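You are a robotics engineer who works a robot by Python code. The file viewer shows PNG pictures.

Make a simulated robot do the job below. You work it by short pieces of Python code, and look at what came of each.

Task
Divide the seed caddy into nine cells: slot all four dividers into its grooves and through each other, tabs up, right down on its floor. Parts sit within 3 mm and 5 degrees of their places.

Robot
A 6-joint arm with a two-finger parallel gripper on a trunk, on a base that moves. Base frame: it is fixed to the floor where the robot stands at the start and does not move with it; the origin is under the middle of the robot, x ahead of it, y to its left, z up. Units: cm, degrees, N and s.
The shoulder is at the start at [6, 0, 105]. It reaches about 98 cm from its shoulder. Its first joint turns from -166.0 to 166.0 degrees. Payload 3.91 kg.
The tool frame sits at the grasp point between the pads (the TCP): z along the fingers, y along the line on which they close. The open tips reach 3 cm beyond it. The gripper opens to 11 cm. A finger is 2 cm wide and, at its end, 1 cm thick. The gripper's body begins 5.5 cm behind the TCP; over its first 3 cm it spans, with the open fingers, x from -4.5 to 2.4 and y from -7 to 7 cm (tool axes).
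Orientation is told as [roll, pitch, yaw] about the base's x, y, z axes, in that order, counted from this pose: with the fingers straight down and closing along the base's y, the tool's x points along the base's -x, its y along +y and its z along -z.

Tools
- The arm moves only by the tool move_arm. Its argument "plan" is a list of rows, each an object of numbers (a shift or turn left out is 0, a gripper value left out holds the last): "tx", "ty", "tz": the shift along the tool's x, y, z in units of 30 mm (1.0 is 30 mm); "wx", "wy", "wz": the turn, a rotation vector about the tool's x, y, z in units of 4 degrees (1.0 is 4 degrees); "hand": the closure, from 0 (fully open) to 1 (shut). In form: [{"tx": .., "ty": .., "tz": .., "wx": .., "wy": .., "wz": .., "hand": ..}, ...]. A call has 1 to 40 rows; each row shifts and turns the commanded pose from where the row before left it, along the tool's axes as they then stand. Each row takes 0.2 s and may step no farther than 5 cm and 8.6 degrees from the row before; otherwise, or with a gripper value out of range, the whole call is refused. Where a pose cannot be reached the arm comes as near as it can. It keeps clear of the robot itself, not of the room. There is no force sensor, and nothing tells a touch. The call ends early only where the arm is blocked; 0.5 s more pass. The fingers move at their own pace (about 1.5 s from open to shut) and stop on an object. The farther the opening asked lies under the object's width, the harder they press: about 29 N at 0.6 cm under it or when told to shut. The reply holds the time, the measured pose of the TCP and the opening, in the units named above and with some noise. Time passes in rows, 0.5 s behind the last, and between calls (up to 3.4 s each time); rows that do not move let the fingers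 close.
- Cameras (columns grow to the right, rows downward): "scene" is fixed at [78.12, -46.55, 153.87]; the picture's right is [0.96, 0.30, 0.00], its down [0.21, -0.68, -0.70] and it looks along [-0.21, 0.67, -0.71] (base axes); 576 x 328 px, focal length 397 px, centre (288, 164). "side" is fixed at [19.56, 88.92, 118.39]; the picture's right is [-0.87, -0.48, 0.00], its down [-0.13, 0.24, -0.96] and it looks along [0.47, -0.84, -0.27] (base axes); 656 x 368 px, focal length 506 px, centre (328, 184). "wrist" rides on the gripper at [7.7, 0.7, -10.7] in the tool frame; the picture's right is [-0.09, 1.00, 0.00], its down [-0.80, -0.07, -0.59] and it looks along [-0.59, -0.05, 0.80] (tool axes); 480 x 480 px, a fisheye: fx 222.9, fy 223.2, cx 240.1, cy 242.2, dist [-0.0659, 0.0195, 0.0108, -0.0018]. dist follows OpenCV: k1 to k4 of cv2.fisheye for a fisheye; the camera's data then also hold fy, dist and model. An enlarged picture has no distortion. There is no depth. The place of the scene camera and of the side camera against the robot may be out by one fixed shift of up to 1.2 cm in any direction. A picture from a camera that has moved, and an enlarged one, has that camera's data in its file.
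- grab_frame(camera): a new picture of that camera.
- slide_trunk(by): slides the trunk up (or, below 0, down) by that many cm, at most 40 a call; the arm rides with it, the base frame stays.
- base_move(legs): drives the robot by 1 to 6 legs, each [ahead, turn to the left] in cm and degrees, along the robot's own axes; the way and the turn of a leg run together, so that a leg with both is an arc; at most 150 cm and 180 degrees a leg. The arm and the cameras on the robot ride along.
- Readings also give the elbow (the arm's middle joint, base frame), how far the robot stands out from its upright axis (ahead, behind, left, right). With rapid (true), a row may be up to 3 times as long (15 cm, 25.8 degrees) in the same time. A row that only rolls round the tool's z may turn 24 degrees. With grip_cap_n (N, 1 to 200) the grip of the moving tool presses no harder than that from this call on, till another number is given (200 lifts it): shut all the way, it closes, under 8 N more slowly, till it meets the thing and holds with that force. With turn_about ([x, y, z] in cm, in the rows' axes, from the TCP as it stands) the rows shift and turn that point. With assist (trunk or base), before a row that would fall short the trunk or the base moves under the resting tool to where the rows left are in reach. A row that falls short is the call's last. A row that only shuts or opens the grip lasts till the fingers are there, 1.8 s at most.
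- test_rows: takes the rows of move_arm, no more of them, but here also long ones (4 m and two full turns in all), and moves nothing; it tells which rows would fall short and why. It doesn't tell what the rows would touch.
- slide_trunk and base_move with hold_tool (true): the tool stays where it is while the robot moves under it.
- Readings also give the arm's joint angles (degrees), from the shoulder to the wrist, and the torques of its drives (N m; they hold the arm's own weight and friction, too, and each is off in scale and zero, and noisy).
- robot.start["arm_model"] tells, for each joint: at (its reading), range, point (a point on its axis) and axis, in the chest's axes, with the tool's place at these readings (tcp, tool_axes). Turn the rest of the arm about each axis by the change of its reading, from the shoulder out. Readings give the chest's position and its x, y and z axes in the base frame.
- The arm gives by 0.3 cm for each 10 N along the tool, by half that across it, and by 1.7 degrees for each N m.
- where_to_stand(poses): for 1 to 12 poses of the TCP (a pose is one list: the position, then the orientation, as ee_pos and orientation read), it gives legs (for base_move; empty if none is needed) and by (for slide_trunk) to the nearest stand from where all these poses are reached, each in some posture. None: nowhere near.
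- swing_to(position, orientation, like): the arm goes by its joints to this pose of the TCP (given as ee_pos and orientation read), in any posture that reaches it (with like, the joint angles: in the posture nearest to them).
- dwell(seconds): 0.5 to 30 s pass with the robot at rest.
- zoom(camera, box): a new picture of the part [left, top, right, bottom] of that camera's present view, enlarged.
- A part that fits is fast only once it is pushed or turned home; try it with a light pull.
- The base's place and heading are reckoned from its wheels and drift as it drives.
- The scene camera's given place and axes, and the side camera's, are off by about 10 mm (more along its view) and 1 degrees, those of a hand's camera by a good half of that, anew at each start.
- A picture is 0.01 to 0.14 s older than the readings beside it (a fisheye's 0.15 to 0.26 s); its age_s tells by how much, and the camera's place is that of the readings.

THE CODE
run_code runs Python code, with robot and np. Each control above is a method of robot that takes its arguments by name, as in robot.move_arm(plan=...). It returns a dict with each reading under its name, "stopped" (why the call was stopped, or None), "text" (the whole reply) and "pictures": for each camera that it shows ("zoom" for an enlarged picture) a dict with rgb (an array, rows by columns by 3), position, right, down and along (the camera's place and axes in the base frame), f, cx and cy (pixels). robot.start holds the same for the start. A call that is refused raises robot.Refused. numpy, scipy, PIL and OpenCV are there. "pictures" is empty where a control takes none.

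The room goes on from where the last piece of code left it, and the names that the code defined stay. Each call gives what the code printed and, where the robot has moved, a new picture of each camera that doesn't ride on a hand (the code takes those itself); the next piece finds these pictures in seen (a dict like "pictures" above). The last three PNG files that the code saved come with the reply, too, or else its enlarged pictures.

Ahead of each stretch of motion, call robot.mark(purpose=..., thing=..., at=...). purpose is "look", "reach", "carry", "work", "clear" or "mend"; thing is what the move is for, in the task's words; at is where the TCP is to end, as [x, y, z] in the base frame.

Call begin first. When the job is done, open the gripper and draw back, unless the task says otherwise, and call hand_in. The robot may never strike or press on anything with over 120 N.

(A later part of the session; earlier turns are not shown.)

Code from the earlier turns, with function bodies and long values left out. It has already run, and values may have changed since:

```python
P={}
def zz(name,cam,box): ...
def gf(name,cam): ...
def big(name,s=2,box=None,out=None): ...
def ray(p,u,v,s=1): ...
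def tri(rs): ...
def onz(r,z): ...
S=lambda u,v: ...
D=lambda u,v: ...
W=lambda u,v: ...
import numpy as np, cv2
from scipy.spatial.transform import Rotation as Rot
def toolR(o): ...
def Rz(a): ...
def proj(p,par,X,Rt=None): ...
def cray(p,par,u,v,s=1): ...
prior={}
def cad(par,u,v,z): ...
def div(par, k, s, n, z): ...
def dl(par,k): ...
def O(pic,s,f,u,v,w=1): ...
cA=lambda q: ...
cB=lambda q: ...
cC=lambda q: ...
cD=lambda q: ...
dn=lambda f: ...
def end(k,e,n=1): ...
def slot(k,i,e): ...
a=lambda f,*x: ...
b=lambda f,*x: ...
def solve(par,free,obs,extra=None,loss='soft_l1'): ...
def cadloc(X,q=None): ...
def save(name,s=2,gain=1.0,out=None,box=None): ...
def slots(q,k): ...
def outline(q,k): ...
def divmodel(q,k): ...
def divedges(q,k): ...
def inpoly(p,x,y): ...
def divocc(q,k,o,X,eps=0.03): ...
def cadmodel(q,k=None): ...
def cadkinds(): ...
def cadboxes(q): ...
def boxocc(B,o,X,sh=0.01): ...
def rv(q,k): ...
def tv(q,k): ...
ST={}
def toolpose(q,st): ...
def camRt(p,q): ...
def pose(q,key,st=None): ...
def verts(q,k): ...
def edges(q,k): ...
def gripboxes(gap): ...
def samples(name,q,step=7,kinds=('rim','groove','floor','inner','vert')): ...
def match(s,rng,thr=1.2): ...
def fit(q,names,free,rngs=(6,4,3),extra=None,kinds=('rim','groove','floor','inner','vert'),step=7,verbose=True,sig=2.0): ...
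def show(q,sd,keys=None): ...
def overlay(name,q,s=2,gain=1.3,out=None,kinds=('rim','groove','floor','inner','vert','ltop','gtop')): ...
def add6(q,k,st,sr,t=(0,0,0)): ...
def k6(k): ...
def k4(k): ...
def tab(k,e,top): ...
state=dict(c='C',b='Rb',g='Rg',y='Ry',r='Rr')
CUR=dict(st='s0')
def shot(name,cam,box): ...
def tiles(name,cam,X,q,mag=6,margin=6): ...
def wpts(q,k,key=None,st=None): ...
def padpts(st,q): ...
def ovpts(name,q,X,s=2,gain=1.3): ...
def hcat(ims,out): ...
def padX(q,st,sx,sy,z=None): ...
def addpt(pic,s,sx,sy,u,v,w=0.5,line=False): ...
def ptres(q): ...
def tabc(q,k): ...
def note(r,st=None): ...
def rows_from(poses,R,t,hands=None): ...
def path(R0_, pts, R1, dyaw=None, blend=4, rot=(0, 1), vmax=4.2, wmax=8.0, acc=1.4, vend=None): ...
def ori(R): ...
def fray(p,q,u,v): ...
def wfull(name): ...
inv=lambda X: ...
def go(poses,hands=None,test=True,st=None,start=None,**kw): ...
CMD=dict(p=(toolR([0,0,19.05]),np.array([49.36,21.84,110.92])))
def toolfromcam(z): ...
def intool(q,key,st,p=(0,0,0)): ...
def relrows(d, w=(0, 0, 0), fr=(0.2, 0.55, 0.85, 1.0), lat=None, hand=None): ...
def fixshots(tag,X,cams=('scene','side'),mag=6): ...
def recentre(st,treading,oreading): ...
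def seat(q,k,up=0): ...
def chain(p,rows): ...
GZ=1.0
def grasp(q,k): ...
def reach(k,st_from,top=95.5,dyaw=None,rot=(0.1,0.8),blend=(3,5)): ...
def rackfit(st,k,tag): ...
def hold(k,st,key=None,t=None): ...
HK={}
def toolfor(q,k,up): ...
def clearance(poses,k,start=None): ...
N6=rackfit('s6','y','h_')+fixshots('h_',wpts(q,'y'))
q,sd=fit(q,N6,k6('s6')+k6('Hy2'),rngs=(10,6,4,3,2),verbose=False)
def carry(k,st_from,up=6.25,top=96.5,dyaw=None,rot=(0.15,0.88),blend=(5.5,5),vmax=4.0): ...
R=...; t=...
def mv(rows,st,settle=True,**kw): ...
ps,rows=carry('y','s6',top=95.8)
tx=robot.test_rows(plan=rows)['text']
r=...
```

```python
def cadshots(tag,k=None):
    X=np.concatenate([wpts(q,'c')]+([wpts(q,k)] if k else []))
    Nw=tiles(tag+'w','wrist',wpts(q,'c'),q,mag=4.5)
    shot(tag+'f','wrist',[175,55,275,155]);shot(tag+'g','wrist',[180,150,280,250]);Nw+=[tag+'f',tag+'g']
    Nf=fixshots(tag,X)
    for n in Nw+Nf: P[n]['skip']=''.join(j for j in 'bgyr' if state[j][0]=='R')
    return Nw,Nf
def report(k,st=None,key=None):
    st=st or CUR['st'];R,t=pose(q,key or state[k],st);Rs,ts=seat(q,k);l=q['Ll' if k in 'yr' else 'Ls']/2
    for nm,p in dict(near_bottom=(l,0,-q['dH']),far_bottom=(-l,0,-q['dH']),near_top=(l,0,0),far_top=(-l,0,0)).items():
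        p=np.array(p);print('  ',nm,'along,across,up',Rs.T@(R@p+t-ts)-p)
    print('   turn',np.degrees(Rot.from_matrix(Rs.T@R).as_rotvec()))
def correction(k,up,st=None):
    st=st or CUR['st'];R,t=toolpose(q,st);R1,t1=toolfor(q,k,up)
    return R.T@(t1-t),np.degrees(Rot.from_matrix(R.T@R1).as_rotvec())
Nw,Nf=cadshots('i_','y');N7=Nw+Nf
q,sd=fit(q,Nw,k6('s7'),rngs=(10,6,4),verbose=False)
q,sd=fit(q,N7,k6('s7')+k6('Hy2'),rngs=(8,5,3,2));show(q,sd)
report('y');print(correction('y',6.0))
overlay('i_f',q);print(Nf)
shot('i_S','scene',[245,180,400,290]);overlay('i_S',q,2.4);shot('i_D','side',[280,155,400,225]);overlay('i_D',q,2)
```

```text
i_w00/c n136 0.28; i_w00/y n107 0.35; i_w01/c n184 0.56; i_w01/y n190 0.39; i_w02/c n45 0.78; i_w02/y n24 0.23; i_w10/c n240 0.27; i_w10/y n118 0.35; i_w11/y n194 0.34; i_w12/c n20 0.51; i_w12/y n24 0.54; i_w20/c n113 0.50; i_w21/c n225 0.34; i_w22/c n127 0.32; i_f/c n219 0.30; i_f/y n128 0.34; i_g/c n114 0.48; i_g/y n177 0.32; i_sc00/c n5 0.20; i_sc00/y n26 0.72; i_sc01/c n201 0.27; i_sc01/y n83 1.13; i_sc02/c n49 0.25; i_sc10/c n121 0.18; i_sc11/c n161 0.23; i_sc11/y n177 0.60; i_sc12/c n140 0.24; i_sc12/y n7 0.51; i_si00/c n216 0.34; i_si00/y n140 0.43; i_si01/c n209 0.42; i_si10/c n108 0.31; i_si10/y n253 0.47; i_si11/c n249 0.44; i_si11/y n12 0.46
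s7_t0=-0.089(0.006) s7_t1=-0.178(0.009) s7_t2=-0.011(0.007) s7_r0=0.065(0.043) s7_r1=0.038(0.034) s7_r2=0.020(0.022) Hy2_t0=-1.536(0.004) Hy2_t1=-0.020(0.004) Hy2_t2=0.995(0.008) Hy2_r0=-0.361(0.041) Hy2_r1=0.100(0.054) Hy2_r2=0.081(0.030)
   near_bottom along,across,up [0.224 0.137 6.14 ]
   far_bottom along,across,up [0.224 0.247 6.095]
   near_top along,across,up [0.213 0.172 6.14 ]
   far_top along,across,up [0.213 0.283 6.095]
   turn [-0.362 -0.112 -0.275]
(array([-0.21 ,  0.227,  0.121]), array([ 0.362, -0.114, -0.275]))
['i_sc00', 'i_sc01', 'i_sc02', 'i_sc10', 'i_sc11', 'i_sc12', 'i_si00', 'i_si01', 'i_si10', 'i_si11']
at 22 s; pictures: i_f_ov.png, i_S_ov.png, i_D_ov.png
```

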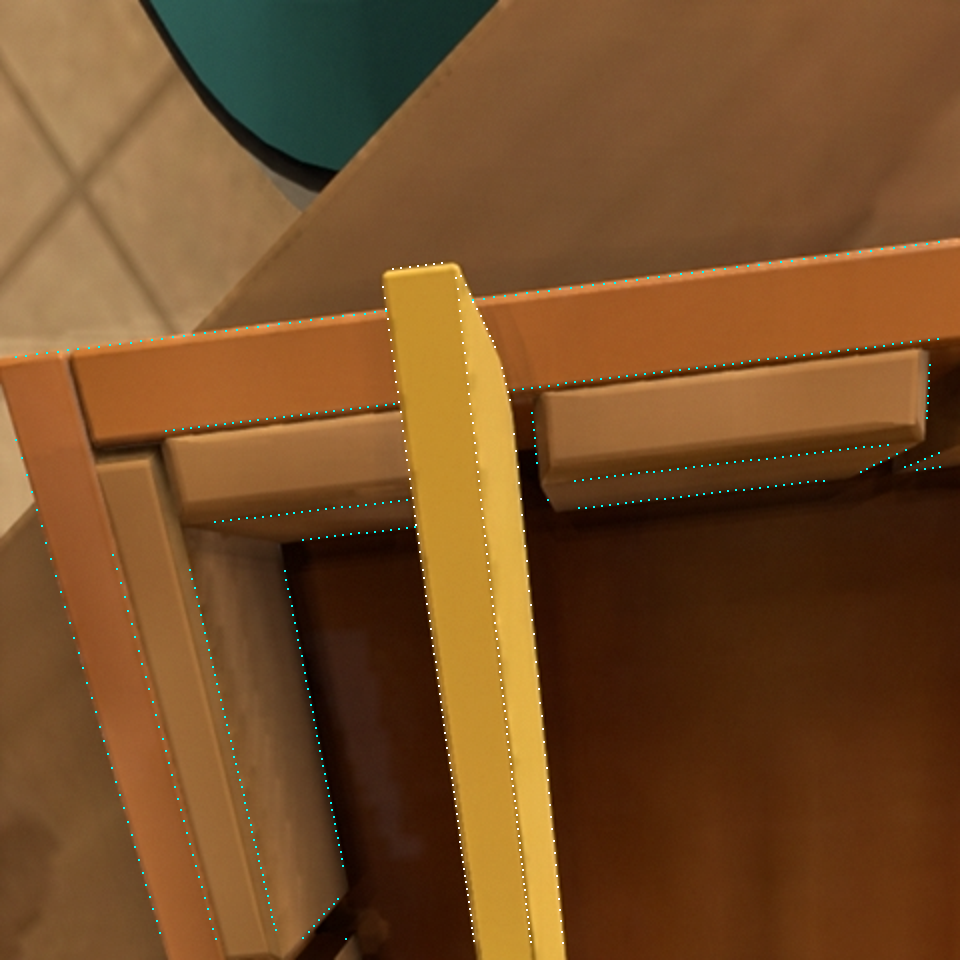

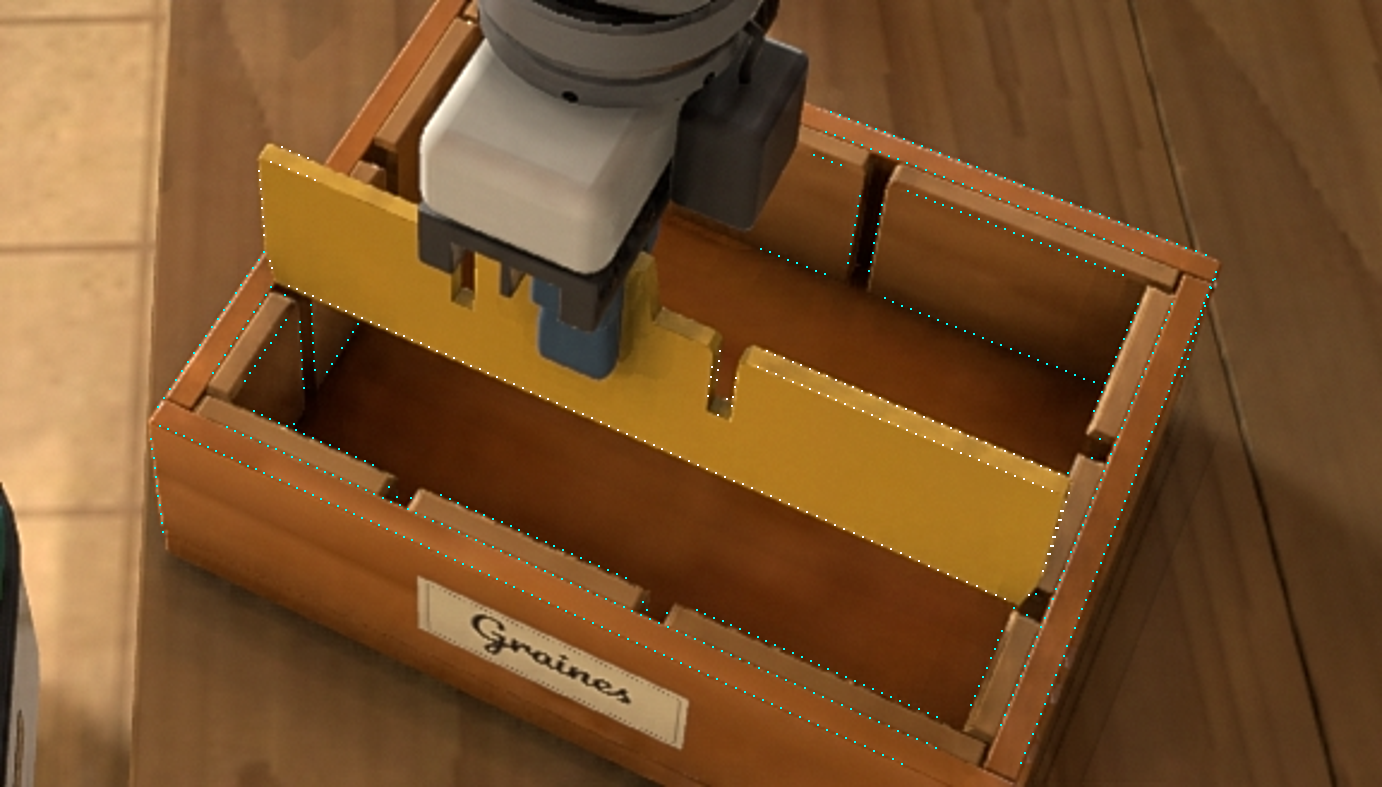

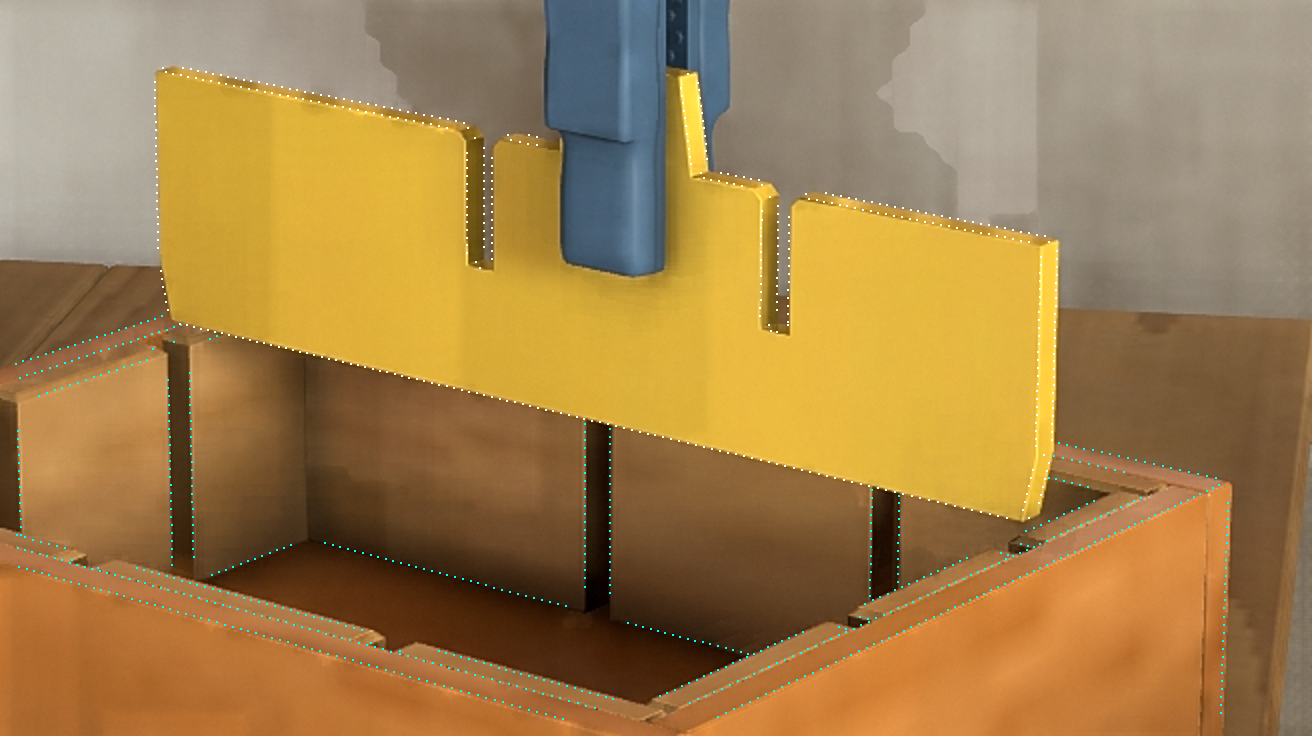

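```python
def downrows(k,ups,lat,hand=1.0,st=None):
    st=st or CUR['st'];R0_,t0=toolpose(q,st);ps=[]
    R1,t1=toolfor(q,k,0);rvv=Rot.from_matrix(R0_.T@R1).as_rotvec()
    for u,l in zip(ups,lat):
        t=np.r_[t0[:2]+(t1[:2]-t0[:2])*l,t1[2]+u];ps.append((R0_@Rot.from_rotvec(rvv*l).as_matrix(),t))
    return rows_from(ps,R0_,t0,[hand]*len(ps))
rows=downrows('y',[6.07,5.98,5.85,5.6,5.25,4.85,4.6],[.6,1,1,1,1,1,1])
r=mv(rows,'s8')
Nw,Nf=cadshots('j_','y');N8=Nw+Nf
q,sd=fit(q,Nw,k6('s8'),rngs=(10,6,4),verbose=False)
q,sd=fit(q,N8,k6('s8')+k6('Hy2'),rngs=(6,4,3,2),verbose=False);show(q,sd)
report('y');R,t=toolpose(q,'s8');print(t,ori(R))
overlay('j_f',q)
shot('j_S','scene',[245,180,400,290]);overlay('j_S',q,2.4);shot('j_D','side',[280,155,400,225]);overlay('j_D',q,2)
```

```text
None t 24.6 pos [67.86, -3.58, 90.86] ori [-0.5, -0.2, -10.2] gap 0.54 
 j [26.2, 31.2, 0.0, 109.0, -0.8, 39.7, 3.6] tq [-0.1, -25.55, 0.18, -6.72, 0.06, 0.28, 0.1] chest [12.07, 0.95, 104.94]
 mean [67.933 -3.6   90.911] [ -0.436  -0.197 -10.151]  chain [67.851 -3.634 90.905] [ -0.606  -0.049 -10.265]
s8_t0=-0.127(0.006) s8_t1=-0.120(0.009) s8_t2=-0.164(0.007) s8_r0=-0.021(0.046) s8_r1=0.005(0.039) s8_r2=-0.054(0.022) Hy2_t0=-1.537(0.004) Hy2_t1=-0.016(0.005) Hy2_t2=1.005(0.008) Hy2_r0=-0.220(0.060) Hy2_r1=0.126(0.056) Hy2_r2=0.079(0.032)
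   near_bottom along,across,up [-0.042  0.047  4.573]
   far_bottom along,across,up [-0.042 -0.005  4.599]
   near_top along,across,up [-0.035  0.03   4.573]
   far_top along,across,up [-0.035 -0.022  4.599]
   turn [0.173 0.066 0.129]
[67.88  -3.74  90.797] [ -0.393  -0.192 -10.156]
at 25 s; pictures: scene, side, j_f_ov.png, j_S_ov.png, j_D_ov.png
```

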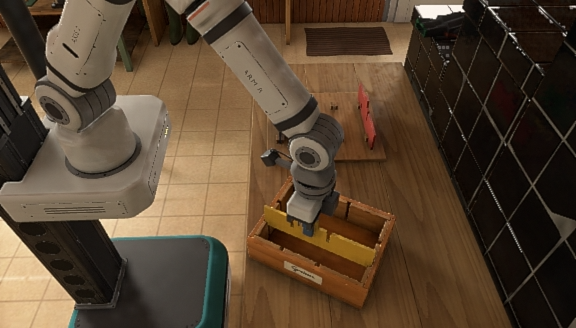

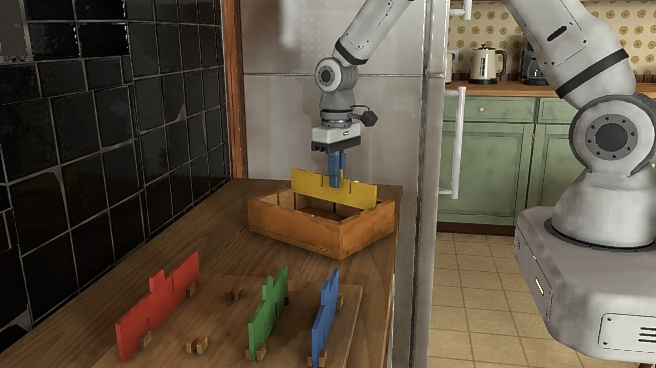

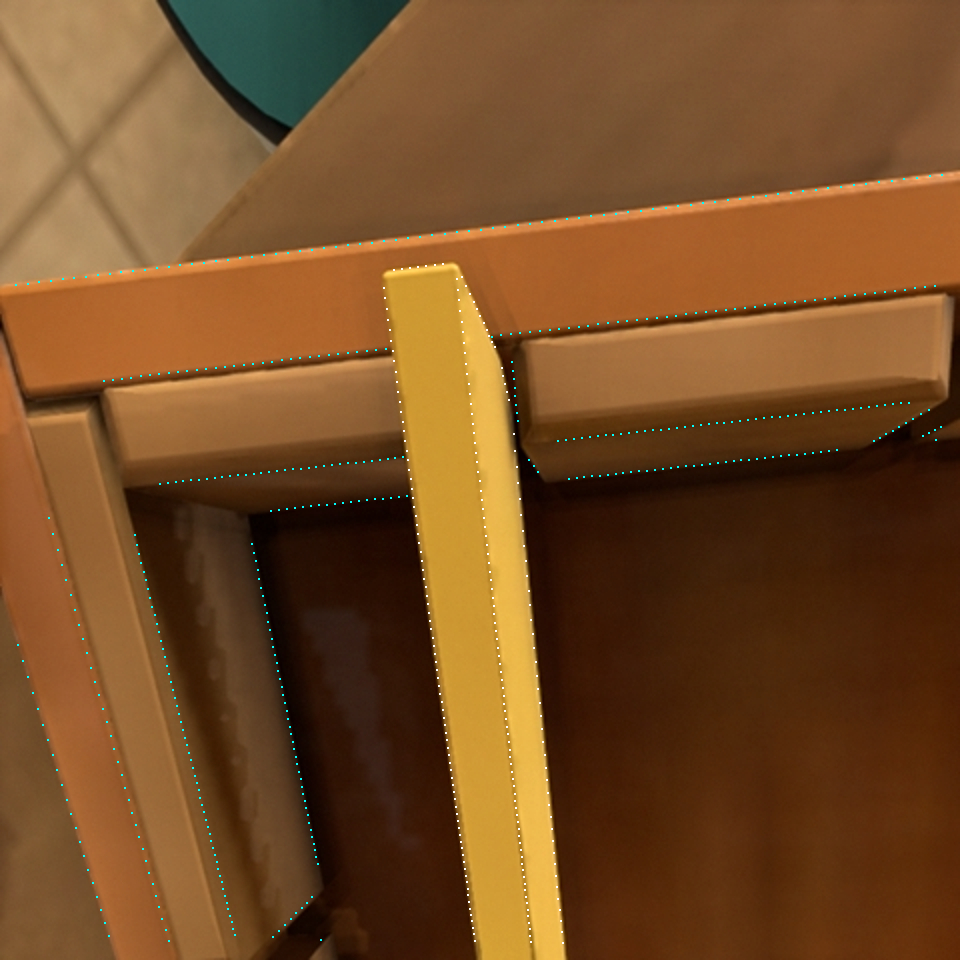

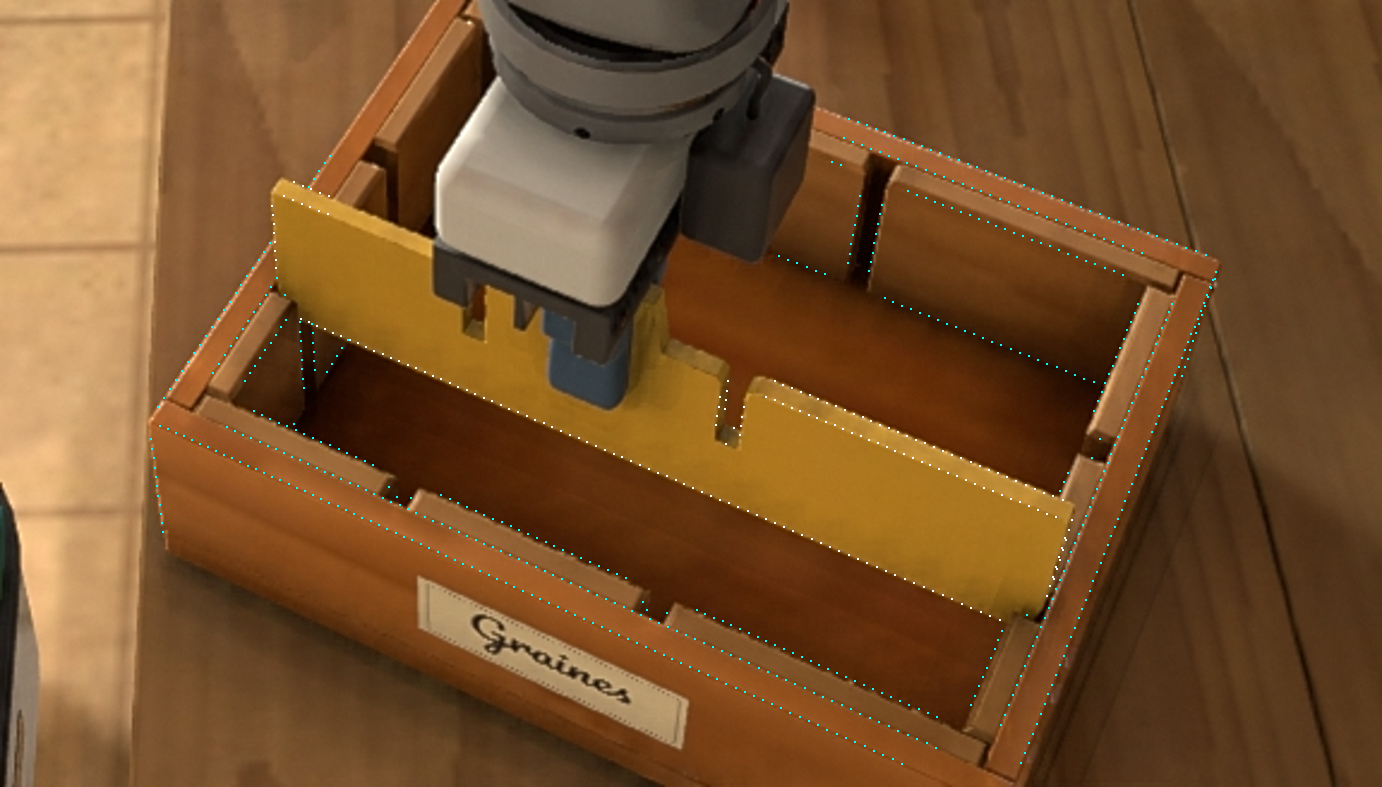

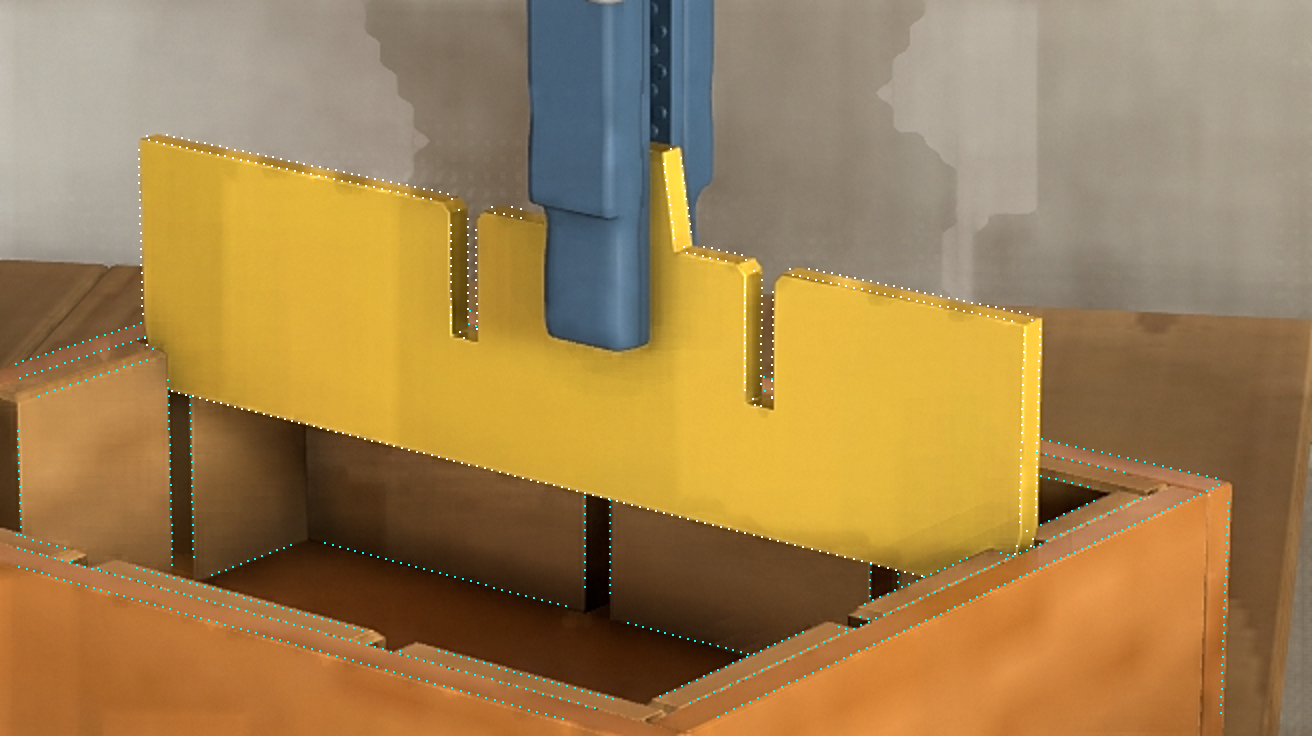

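```python
rows=downrows('y',[4.25,3.55,2.65,1.75,1.0,0.45,0.1,-0.15],[.3,.6,.8,.8,.8,.8,.8,.8])
r=mv(rows,'s9')
Nw,Nf=cadshots('k_','y');N9=Nw+Nf
q['s9_t2']+=0.05
q,sd=fit(q,Nw,k6('s9'),rngs=(10,6,4),verbose=False)
q,sd=fit(q,N9,k6('s9')+k6('Hy2'),rngs=(6,4,3,2),verbose=False);show(q,sd)
report('y');R,t=toolpose(q,'s9');print(t,ori(R))
overlay('k_f',q)
shot('k_S','scene',[245,180,400,290]);overlay('k_S',q,2.4);shot('k_D','side',[280,165,400,235]);overlay('k_D',q,2)
```

```text
None t 27.0 pos [67.81, -3.62, 86.16] ori [-0.5, -0.1, -10.3] gap 0.54 
 j [26.1, 36.1, 0.0, 109.6, -0.9, 34.3, 3.9] tq [-0.65, -25.98, 0.04, -7.1, 0.1, 0.4, 0.07] chest [12.08, 0.95, 104.94]
 mean [67.893 -3.566 86.251] [ -0.468  -0.147 -10.313]  chain [67.81  -3.641 86.17 ] [ -0.468   0.003 -10.369]
s9_t0=-0.090(0.004) s9_t1=-0.173(0.007) s9_t2=-0.133(0.007) s9_r0=-0.090(0.053) s9_r1=0.045(0.052) s9_r2=0.046(0.019) Hy2_t0=-1.566(0.006) Hy2_t1=-0.024(0.005) Hy2_t2=1.029(0.010) Hy2_r0=-0.131(0.144) Hy2_r1=0.010(0.073) Hy2_r2=0.098(0.038)
   near_bottom along,across,up [-0.077 -0.002 -0.058]
   far_bottom along,across,up [-0.077  0.004  0.005]
   near_top along,across,up [-0.061 -0.041 -0.058]
   far_top along,across,up [-0.061 -0.035  0.005]
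   turn [ 0.402  0.158 -0.014]
[67.887 -3.685 86.209] [ -0.533  -0.167 -10.281]
at 27 s; pictures: scene, side, k_f_ov.png, k_S_ov.png, k_D_ov.png
```

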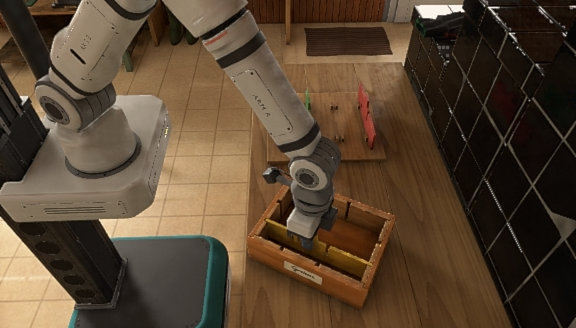

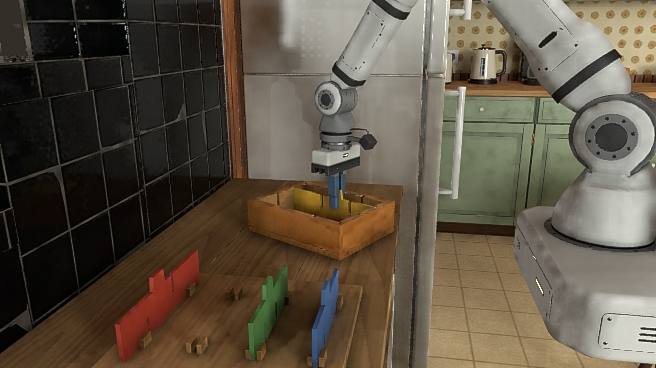

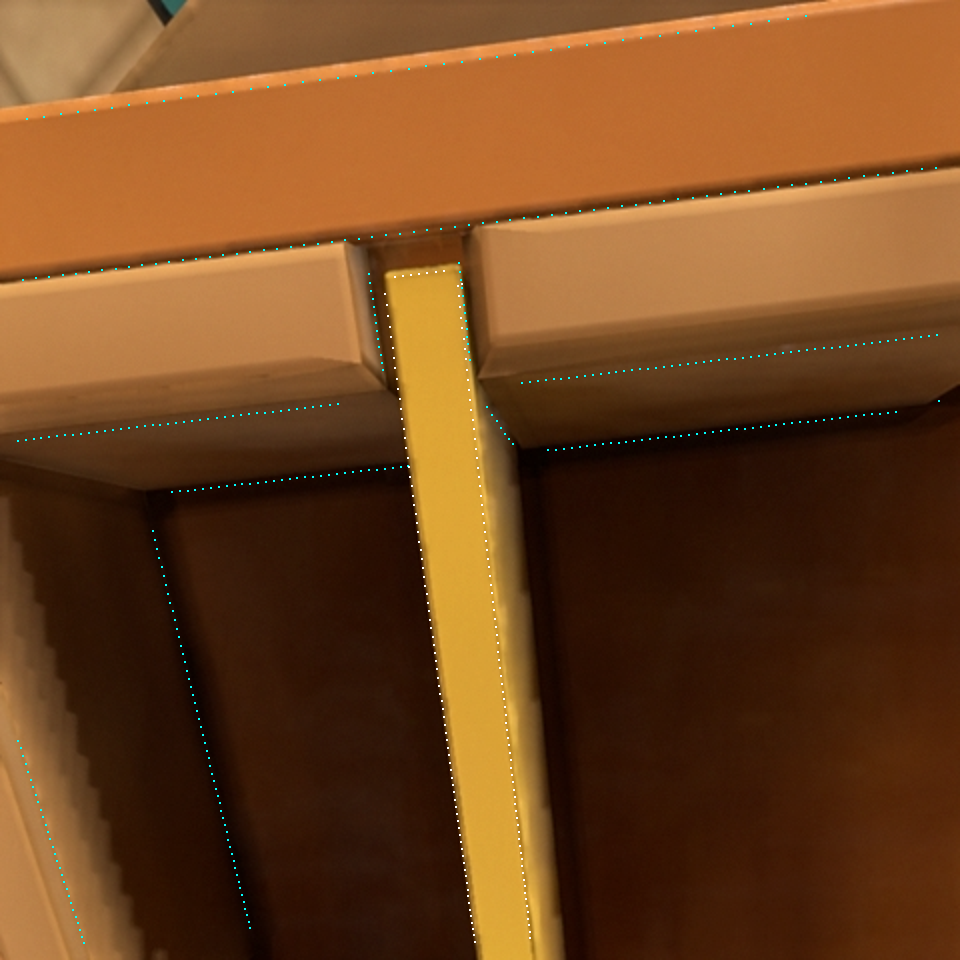

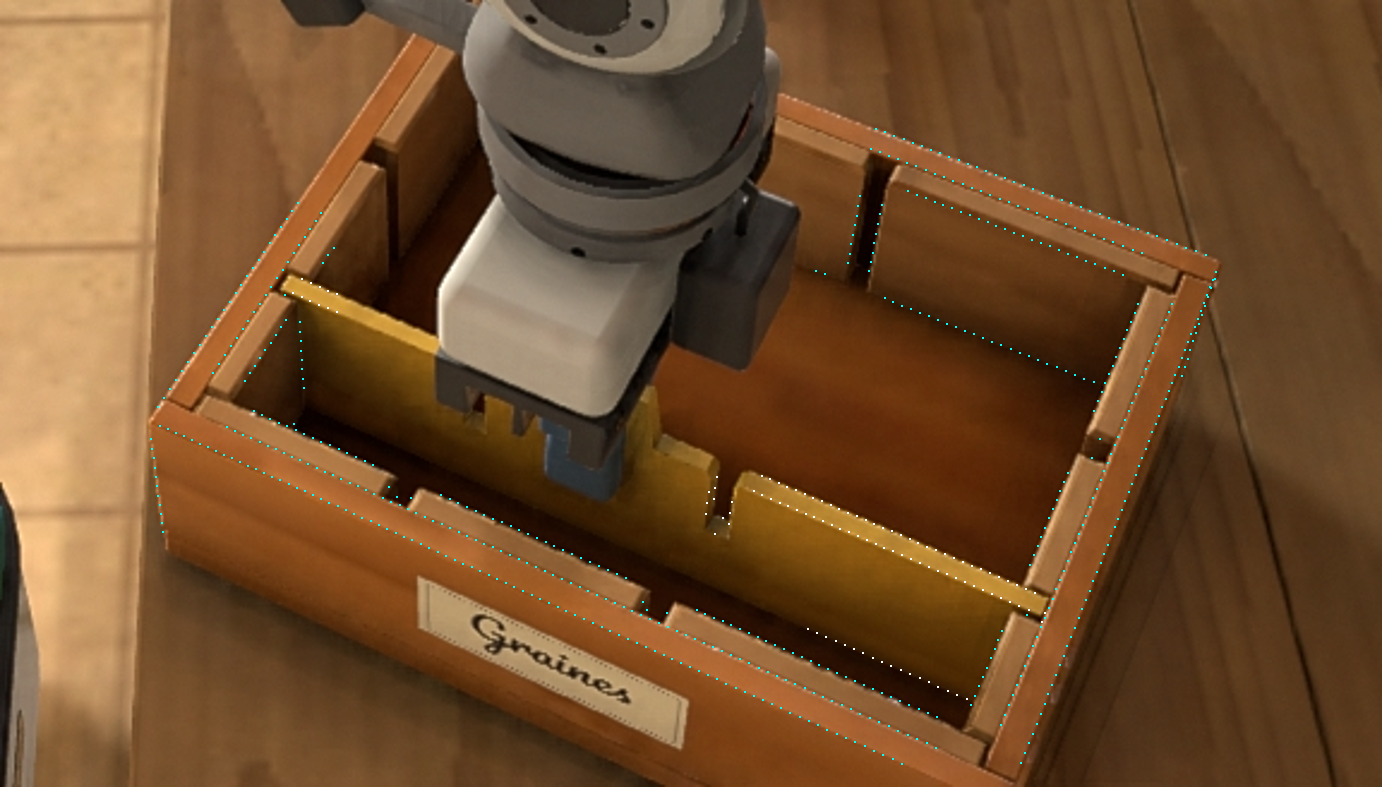

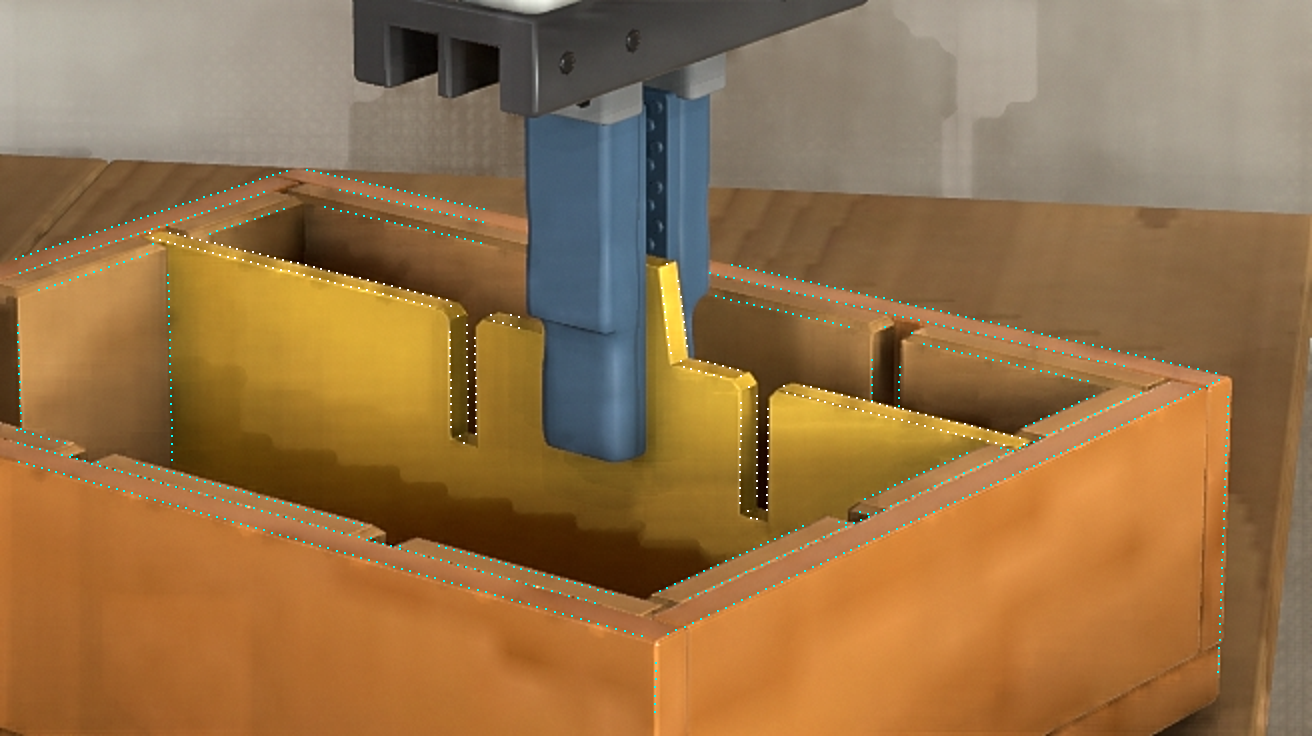

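```python
OPEN=0.727
def settle_state(k,st):
    R,t=pose(q,state[k],st);key='S'+k
    e=Rot.from_matrix(R).as_euler('xyz',degrees=True)
    q.update({key+'_t0':t[0],key+'_t1':t[1],key+'_t2':t[2],key+'_yaw':e[2],key+'_lean':0.0,key+'_tilt':0.0});state[k]=key
    prior[key+'_lean']=(0,1);prior[key+'_tilt']=(0,0.3)
def release_and_reach(k,knext,st_from,st_to,names,dyaw=None):
    settle_state(k,st_from)
    R0_,t0=toolpose(q,st_from)
    ups=[0.5,1.9,3.7,5.1,5.6];ps=[(R0_,t0+[0,0,u]) for u in ups]
    rows=[dict(hand=OPEN)]+rows_from(ps,R0_,t0,[OPEN]*len(ps))
    robot.mark(purpose='clear',thing=names[0],at=[float(x) for x in ps[-1][1]])
    r=robot.move_arm(plan=rows);CMD['p']=chain(CMD['p'],rows);note(r)
    assert not r['stopped'] and r['finger_gap']>2.5
    ta=ps[-1][1];R1,t1=grasp(q,knext)
    ps=path(R0_,[ta,np.r_[t1[:2],94.5],t1],R1,dyaw=dyaw,blend=5,rot=(0.0,0.76),acc=1.1)
    cl=clearance(ps,None);print(cl)
    rows=rows_from(ps,R0_,ta,[OPEN]*len(ps))
    tx=robot.test_rows(plan=rows)['text'];print(len(rows),tx)
    assert 'every row' in tx and min(c[0] for c in cl)>0.8
    robot.mark(purpose='reach',thing=names[1],at=[float(x) for x in t1])
    return mv(rows,st_to)
r=release_and_reach('y','b','s9','s10',('yellow divider','blue divider'))
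N10=rackfit('s10','b','l_')
q,sd=fit(q,N10,k6('s10'),rngs=(10,6,4,3,2));show(q,sd)
R,t=toolpose(q,'s10');print(t,ori(R))
print(intool(q,'Rb','s10',(tabc(q,'b'),0,GZ)))
overlay('w_s10',q);overlay('l_g',q)
```

```text
None t 29.0 pos [67.9, -3.66, 91.77] ori [-0.5, -0.2, -10.3] gap 3.06 
 j [26.1, 30.2, 0.0, 108.7, -0.8, 40.9, 3.7] tq [-0.46, -24.07, -0.34, -7.23, 0.04, 0.33, 0.13] chest [12.07, 0.95, 104.94]
[(1.8, 'y'), (1.8, 'y'), (2.3, 'y'), (4.5, 'c'), (4.3, 'c'), (4.6, 'c'), (5.3, 'c'), (8.2, 'c'), (7.1, 'b'), (6.1, 'b'), (5.5, 'b'), (4.1, 'b'), (1.5, 'b'), (1.2, 'b'), (1.2, 'b'), (1.2, 'b')]
16 every row is in reach
None t 33.1 pos [49.38, 35.23, 85.98] ori [-0.1, 0.2, -71.7] gap 3.06 
 j [-26.4, 31.6, 0.0, 119.6, 0.6, 28.6, 116.5] tq [-0.73, -23.97, 0.05, -5.92, 0.1, 0.27, 0.09] chest [12.07, 0.96, 104.94]
 mean [49.416 35.194 86.059] [ -0.039   0.218 -71.707]  chain [49.335 35.203 85.827] [ -0.118   0.139 -71.595]
l_r00/b n139 0.31; l_r00/g n168 0.57; l_r01/b n120 0.53; l_r01/g n58 0.22; l_r10/g n68 0.35; l_r10/r n104 1.10; l_r11/b n26 0.39; l_r11/g n37 0.32; l_r11/r n74 0.39; l_f/b n63 0.24; l_g/b n233 0.54
s10_t0=-0.023(0.004) s10_t1=0.015(0.007) s10_t2=-0.180(0.013) s10_r0=-0.055(0.076) s10_r1=0.080(0.045) s10_r2=-0.062(0.034)
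[49.429 35.173 85.958] [ -0.072   0.208 -71.775]
(array([-0.019, -0.085,  0.206]), array([ 0.061, -0.209, -0.269]))
at 33 s; pictures: scene, side, w_s10_ov.png, l_g_ov.png
```

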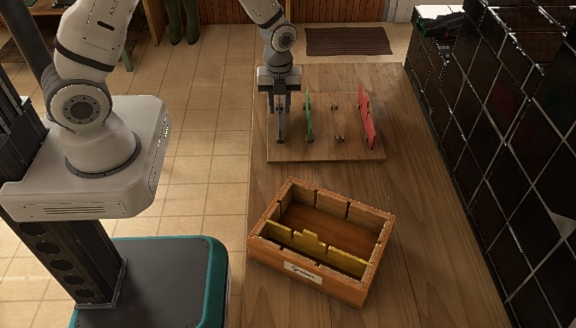

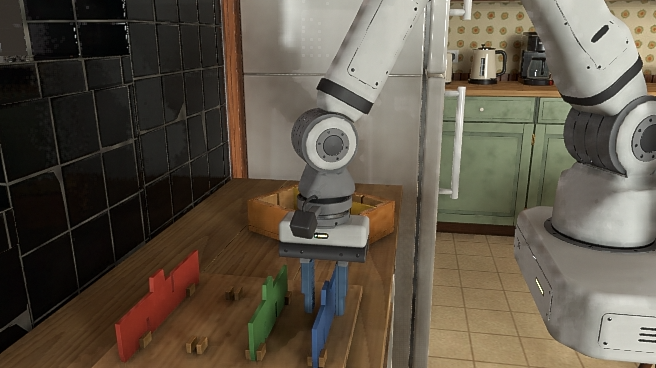

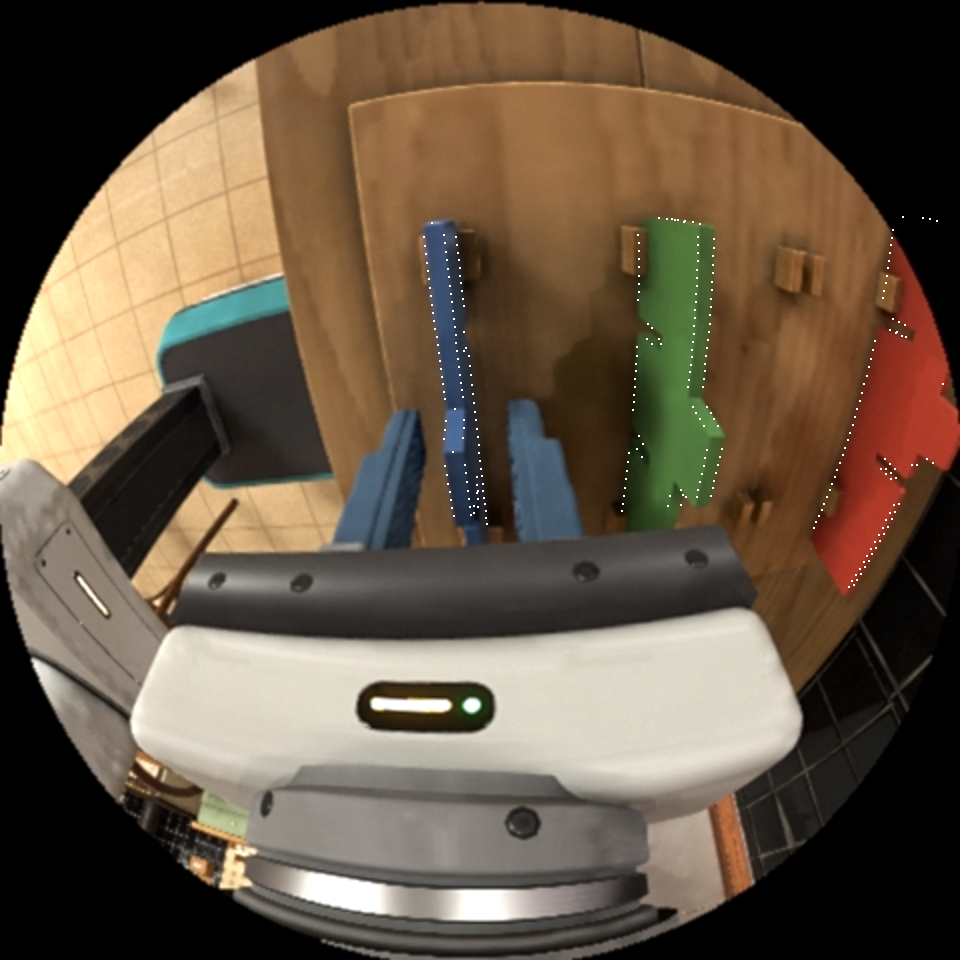

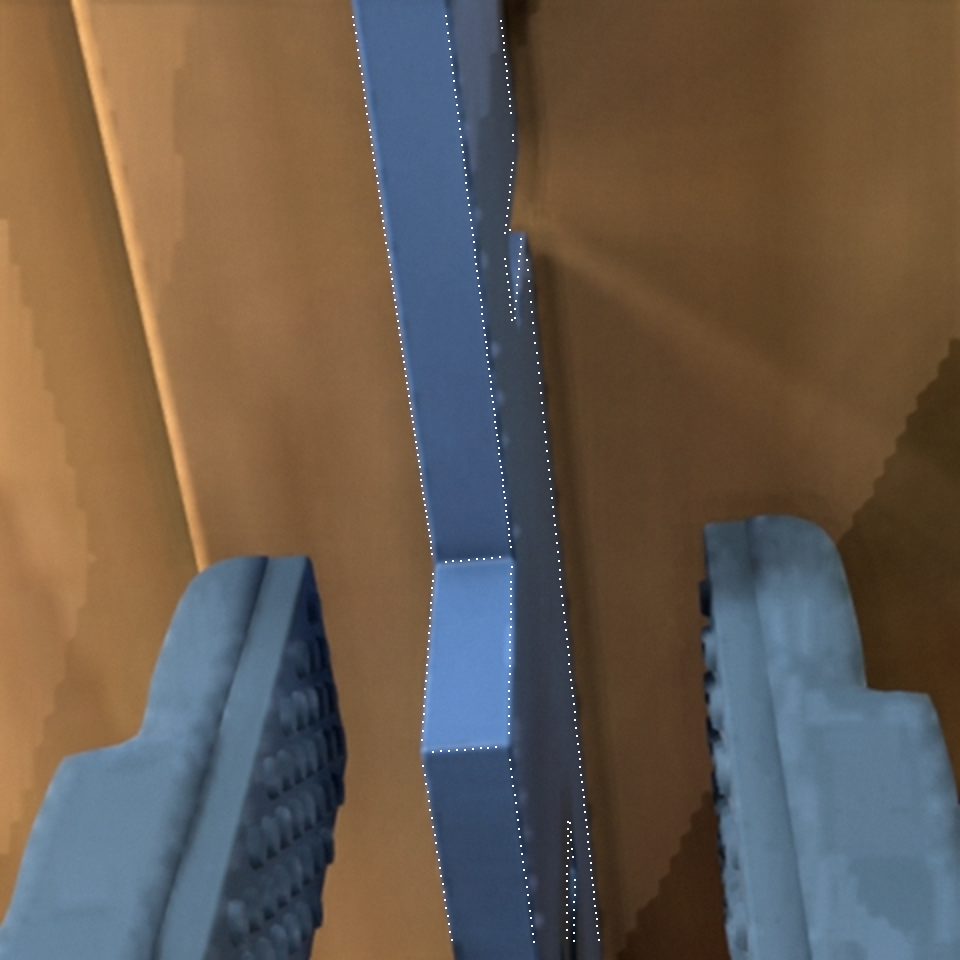

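```python
def grip(k,st_from,st_to,name,tag):
    d,w=intool(q,state[k],st_from,(tabc(q,k),0,GZ));d0=intool(q,state[k],st_from)[0]
    dz=float(np.clip(d[2],-0.15,0.15))
    first=dict(ty=float(d[1]/3),tz=dz/3,wx=float(w[0]/4),wy=float(w[1]/4),wz=float(w[2]/4),hand=0.85)
    robot.mark(purpose='reach',thing=name,at=[float(x) for x in grasp(q,k)[1]])
    rows=[first,dict(hand=1.0),dict(tx=0.0,hand=1.0)]
    r=robot.move_arm(plan=rows);CMD['p']=chain(CMD['p'],rows);note(r)
    assert 0.3<r['finger_gap']<0.7
    hold(k,st_from,'H'+k+'3',t=d0-[0,0,dz])
    robot.mark(purpose='carry',thing=name,at=[float(x) for x in toolfor(q,k,0)[1]])
    return mv([dict(tz=-u/3,hand=1.0) for u in(0.2,0.4,0.3,0.1)],st_to,settle=False)
Nm=fixshots('m_',wpts(q,'c'),cams=('scene',))
for n in Nm: P[n]['skip']='bgr'
q1,sd=fit(q,Nm,k4('C')+['Sy_t0','Sy_t1','Sy_t2','Sy_yaw'],rngs=(4,3,2),verbose=False);print({k:round(q1[k]-q[k],3) for k in sd})
r=grip('b','s10','s11','blue divider','n_')
shot('n_A','side',[240,240,380,368]);overlay('n_A',q)
```

```text
{'C_t0': np.float64(-0.005), 'C_t1': np.float64(0.005), 'C_t2': np.float64(-0.006), 'C_yaw': np.float64(0.019), 'Sy_t0': np.float64(0.023), 'Sy_t1': np.float64(-0.111), 'Sy_t2': np.float64(0.053), 'Sy_yaw': np.float64(-0.01)}
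None t 34.2 pos [49.22, 35.29, 85.84] ori [-0.1, -0.2, -71.2] gap 0.52 
 j [-26.7, 31.8, 0.0, 119.6, -0.3, 28.8, 117.1] tq [-0.55, -23.54, -0.31, -6.22, 0.09, 0.2, 0.17] chest [12.07, 0.96, 104.94]
None t 35.5 pos [49.34, 35.3, 86.61] ori [-0.1, -0.2, -71.2] gap 0.52 
 j [-26.7, 30.8, 0.0, 119.5, -0.3, 29.9, 117.1] tq [-0.19, -23.91, -0.14, -6.2, 0.09, 0.34, 0.09] chest [12.07, 0.96, 104.94]
 mean [49.303 35.149 86.692] [ -0.052  -0.19  -71.218]  chain [49.257 35.178 86.677] [ -0.179  -0.069 -71.325]
at 35 s; pictures: scene, side, n_A_ov.png
```

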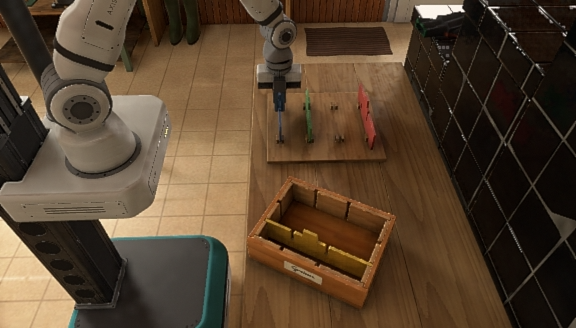

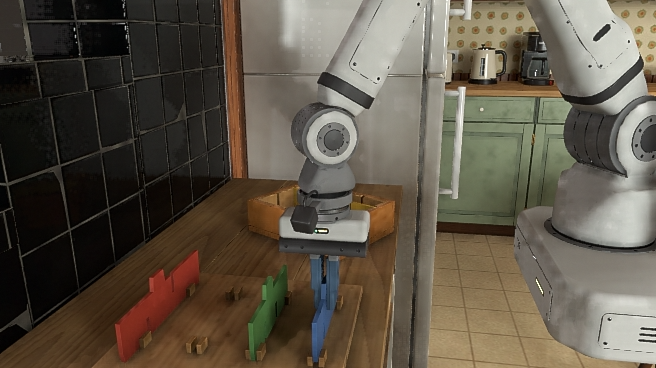

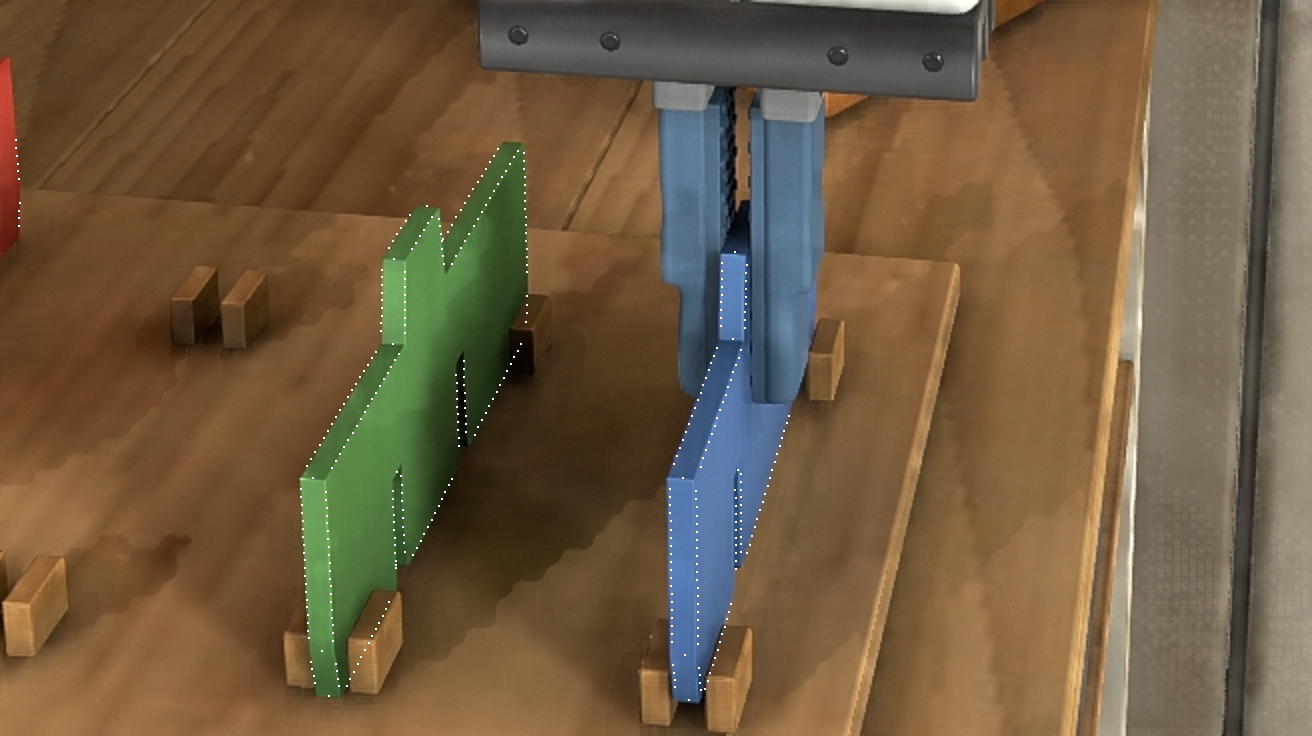

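```python
OFF=np.array([0.05,-0.06,0.0])
def carry(k,up=6.25,top=96.3,dyaw=None,rot=(0.14,0.88),blend=(5.0,4.5),vmax=4.0,via=None):
    R0_,t0=CMD['p'];R1,t1=toolfor(q,k,up);t1=t1-OFF
    a=np.r_[t0[:2],top];b=np.r_[t1[:2],top]
    ps=path(R0_,[t0,a,b,t1],R1,dyaw=dyaw,blend=blend,rot=rot,acc=0.9,vmax=vmax,wmax=8.2)
    return ps,rows_from(ps,R0_,t0,[1.0]*len(ps))
ps,rows=carry('b',top=96.5)
cl=clearance(ps,'b')
for (R,t),c in zip(ps,cl): print(t,np.round(ori(R),1),c)
tx=robot.test_rows(plan=rows)['text'];print(tx)
if 'every row' in tx and min(c[0] for c in cl[:-1])>0.8:
    r=mv(rows,'s12');overlay('w_s12',q)
```

```text
[49.257 35.178 87.198] [ -0.2  -0.1 -71.3] (6.5, 'g')
[49.257 35.178 88.548] [ -0.2  -0.1 -71.3] (6.5, 'g')
[49.257 35.178 90.733] [ -0.2  -0.1 -71.3] (6.6, 'g')
[49.384 34.884 93.704] [ -0.2  -0.1 -69.4] (7.5, 'g')
[49.853 33.801 95.472] [ -0.2  -0.1 -61.6] (7.2, 'g')
[50.546 32.202 96.307] [ -0.2  -0.1 -53.5] (7.0, 'g')
[51.314 30.426 96.5  ] [ -0.1  -0.1 -45.4] (6.8, 'g')
[52.089 28.637 96.5  ] [ -0.1  -0.1 -37.3] (6.7, 'g')
[52.863 26.848 96.5  ] [ -0.1  -0.  -29.2] (6.9, 'g')
[53.638 25.059 96.5  ] [ -0.1  -0.  -21.1] (7.3, 'g')
[54.412 23.27  96.5  ] [ -0.1  -0.  -13. ] (8.0, 'g')
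[55.186 21.481 96.5  ] [-0.1 -0.  -4.9] (8.9, 'g')
[55.961 19.693 96.5  ] [-0.1 -0.   3.1] (9.7, 'c')
[56.735 17.904 96.5  ] [-0.1 -0.  11.2] (8.3, 'c')
[57.51  16.115 96.5  ] [-0.1 -0.  19.3] (6.9, 'c')
[58.284 14.326 96.5  ] [-0.1 -0.  27.4] (5.6, 'c')
[59.059 12.537 96.5  ] [-0.1 -0.  35.5] (4.7, 'c')
[59.833 10.748 96.5  ] [-0.  -0.  43.6] (4.6, 'c')
[60.608  8.959 96.5  ] [-0.  -0.  51.7] (4.6, 'c')
[61.382  7.17  96.5  ] [-0.  -0.  59.8] (4.6, 'c')
[62.157  5.381 96.5  ] [-0.  -0.  67.9] (4.6, 'c')
[62.935  3.583 96.496] [-0.  -0.  75.7] (4.6, 'c')
[63.976  1.179 95.938] [-0.  -0.  79.6] (3.5, 'y')
[64.544 -0.133 94.352] [ 0.   0.  79.6] (2.1, 'y')
[64.65  -0.379 93.035] [ 0.   0.  79.6] (1.2, 'c')
[64.654 -0.388 92.514] [ 0.   0.  79.6] (0.7, 'y')
every row is in reach
None t 41.4 pos [64.9, -0.31, 92.58] ori [-0.1, 0.2, 79.7] gap 0.52 
 j [22.8, 26.0, 0.0, 114.7, -0.4, 39.4, -83.2] tq [-0.21, -23.08, -0.29, -7.15, 0.06, 0.29, 0.11] chest [12.07, 0.95, 104.94]
 mean [64.866 -0.312 92.649] [-0.005  0.215 79.684]  chain [64.654 -0.388 92.514] [ 0.     0.    79.635]
at 41 s; pictures: scene, side, w_s12_ov.png
```

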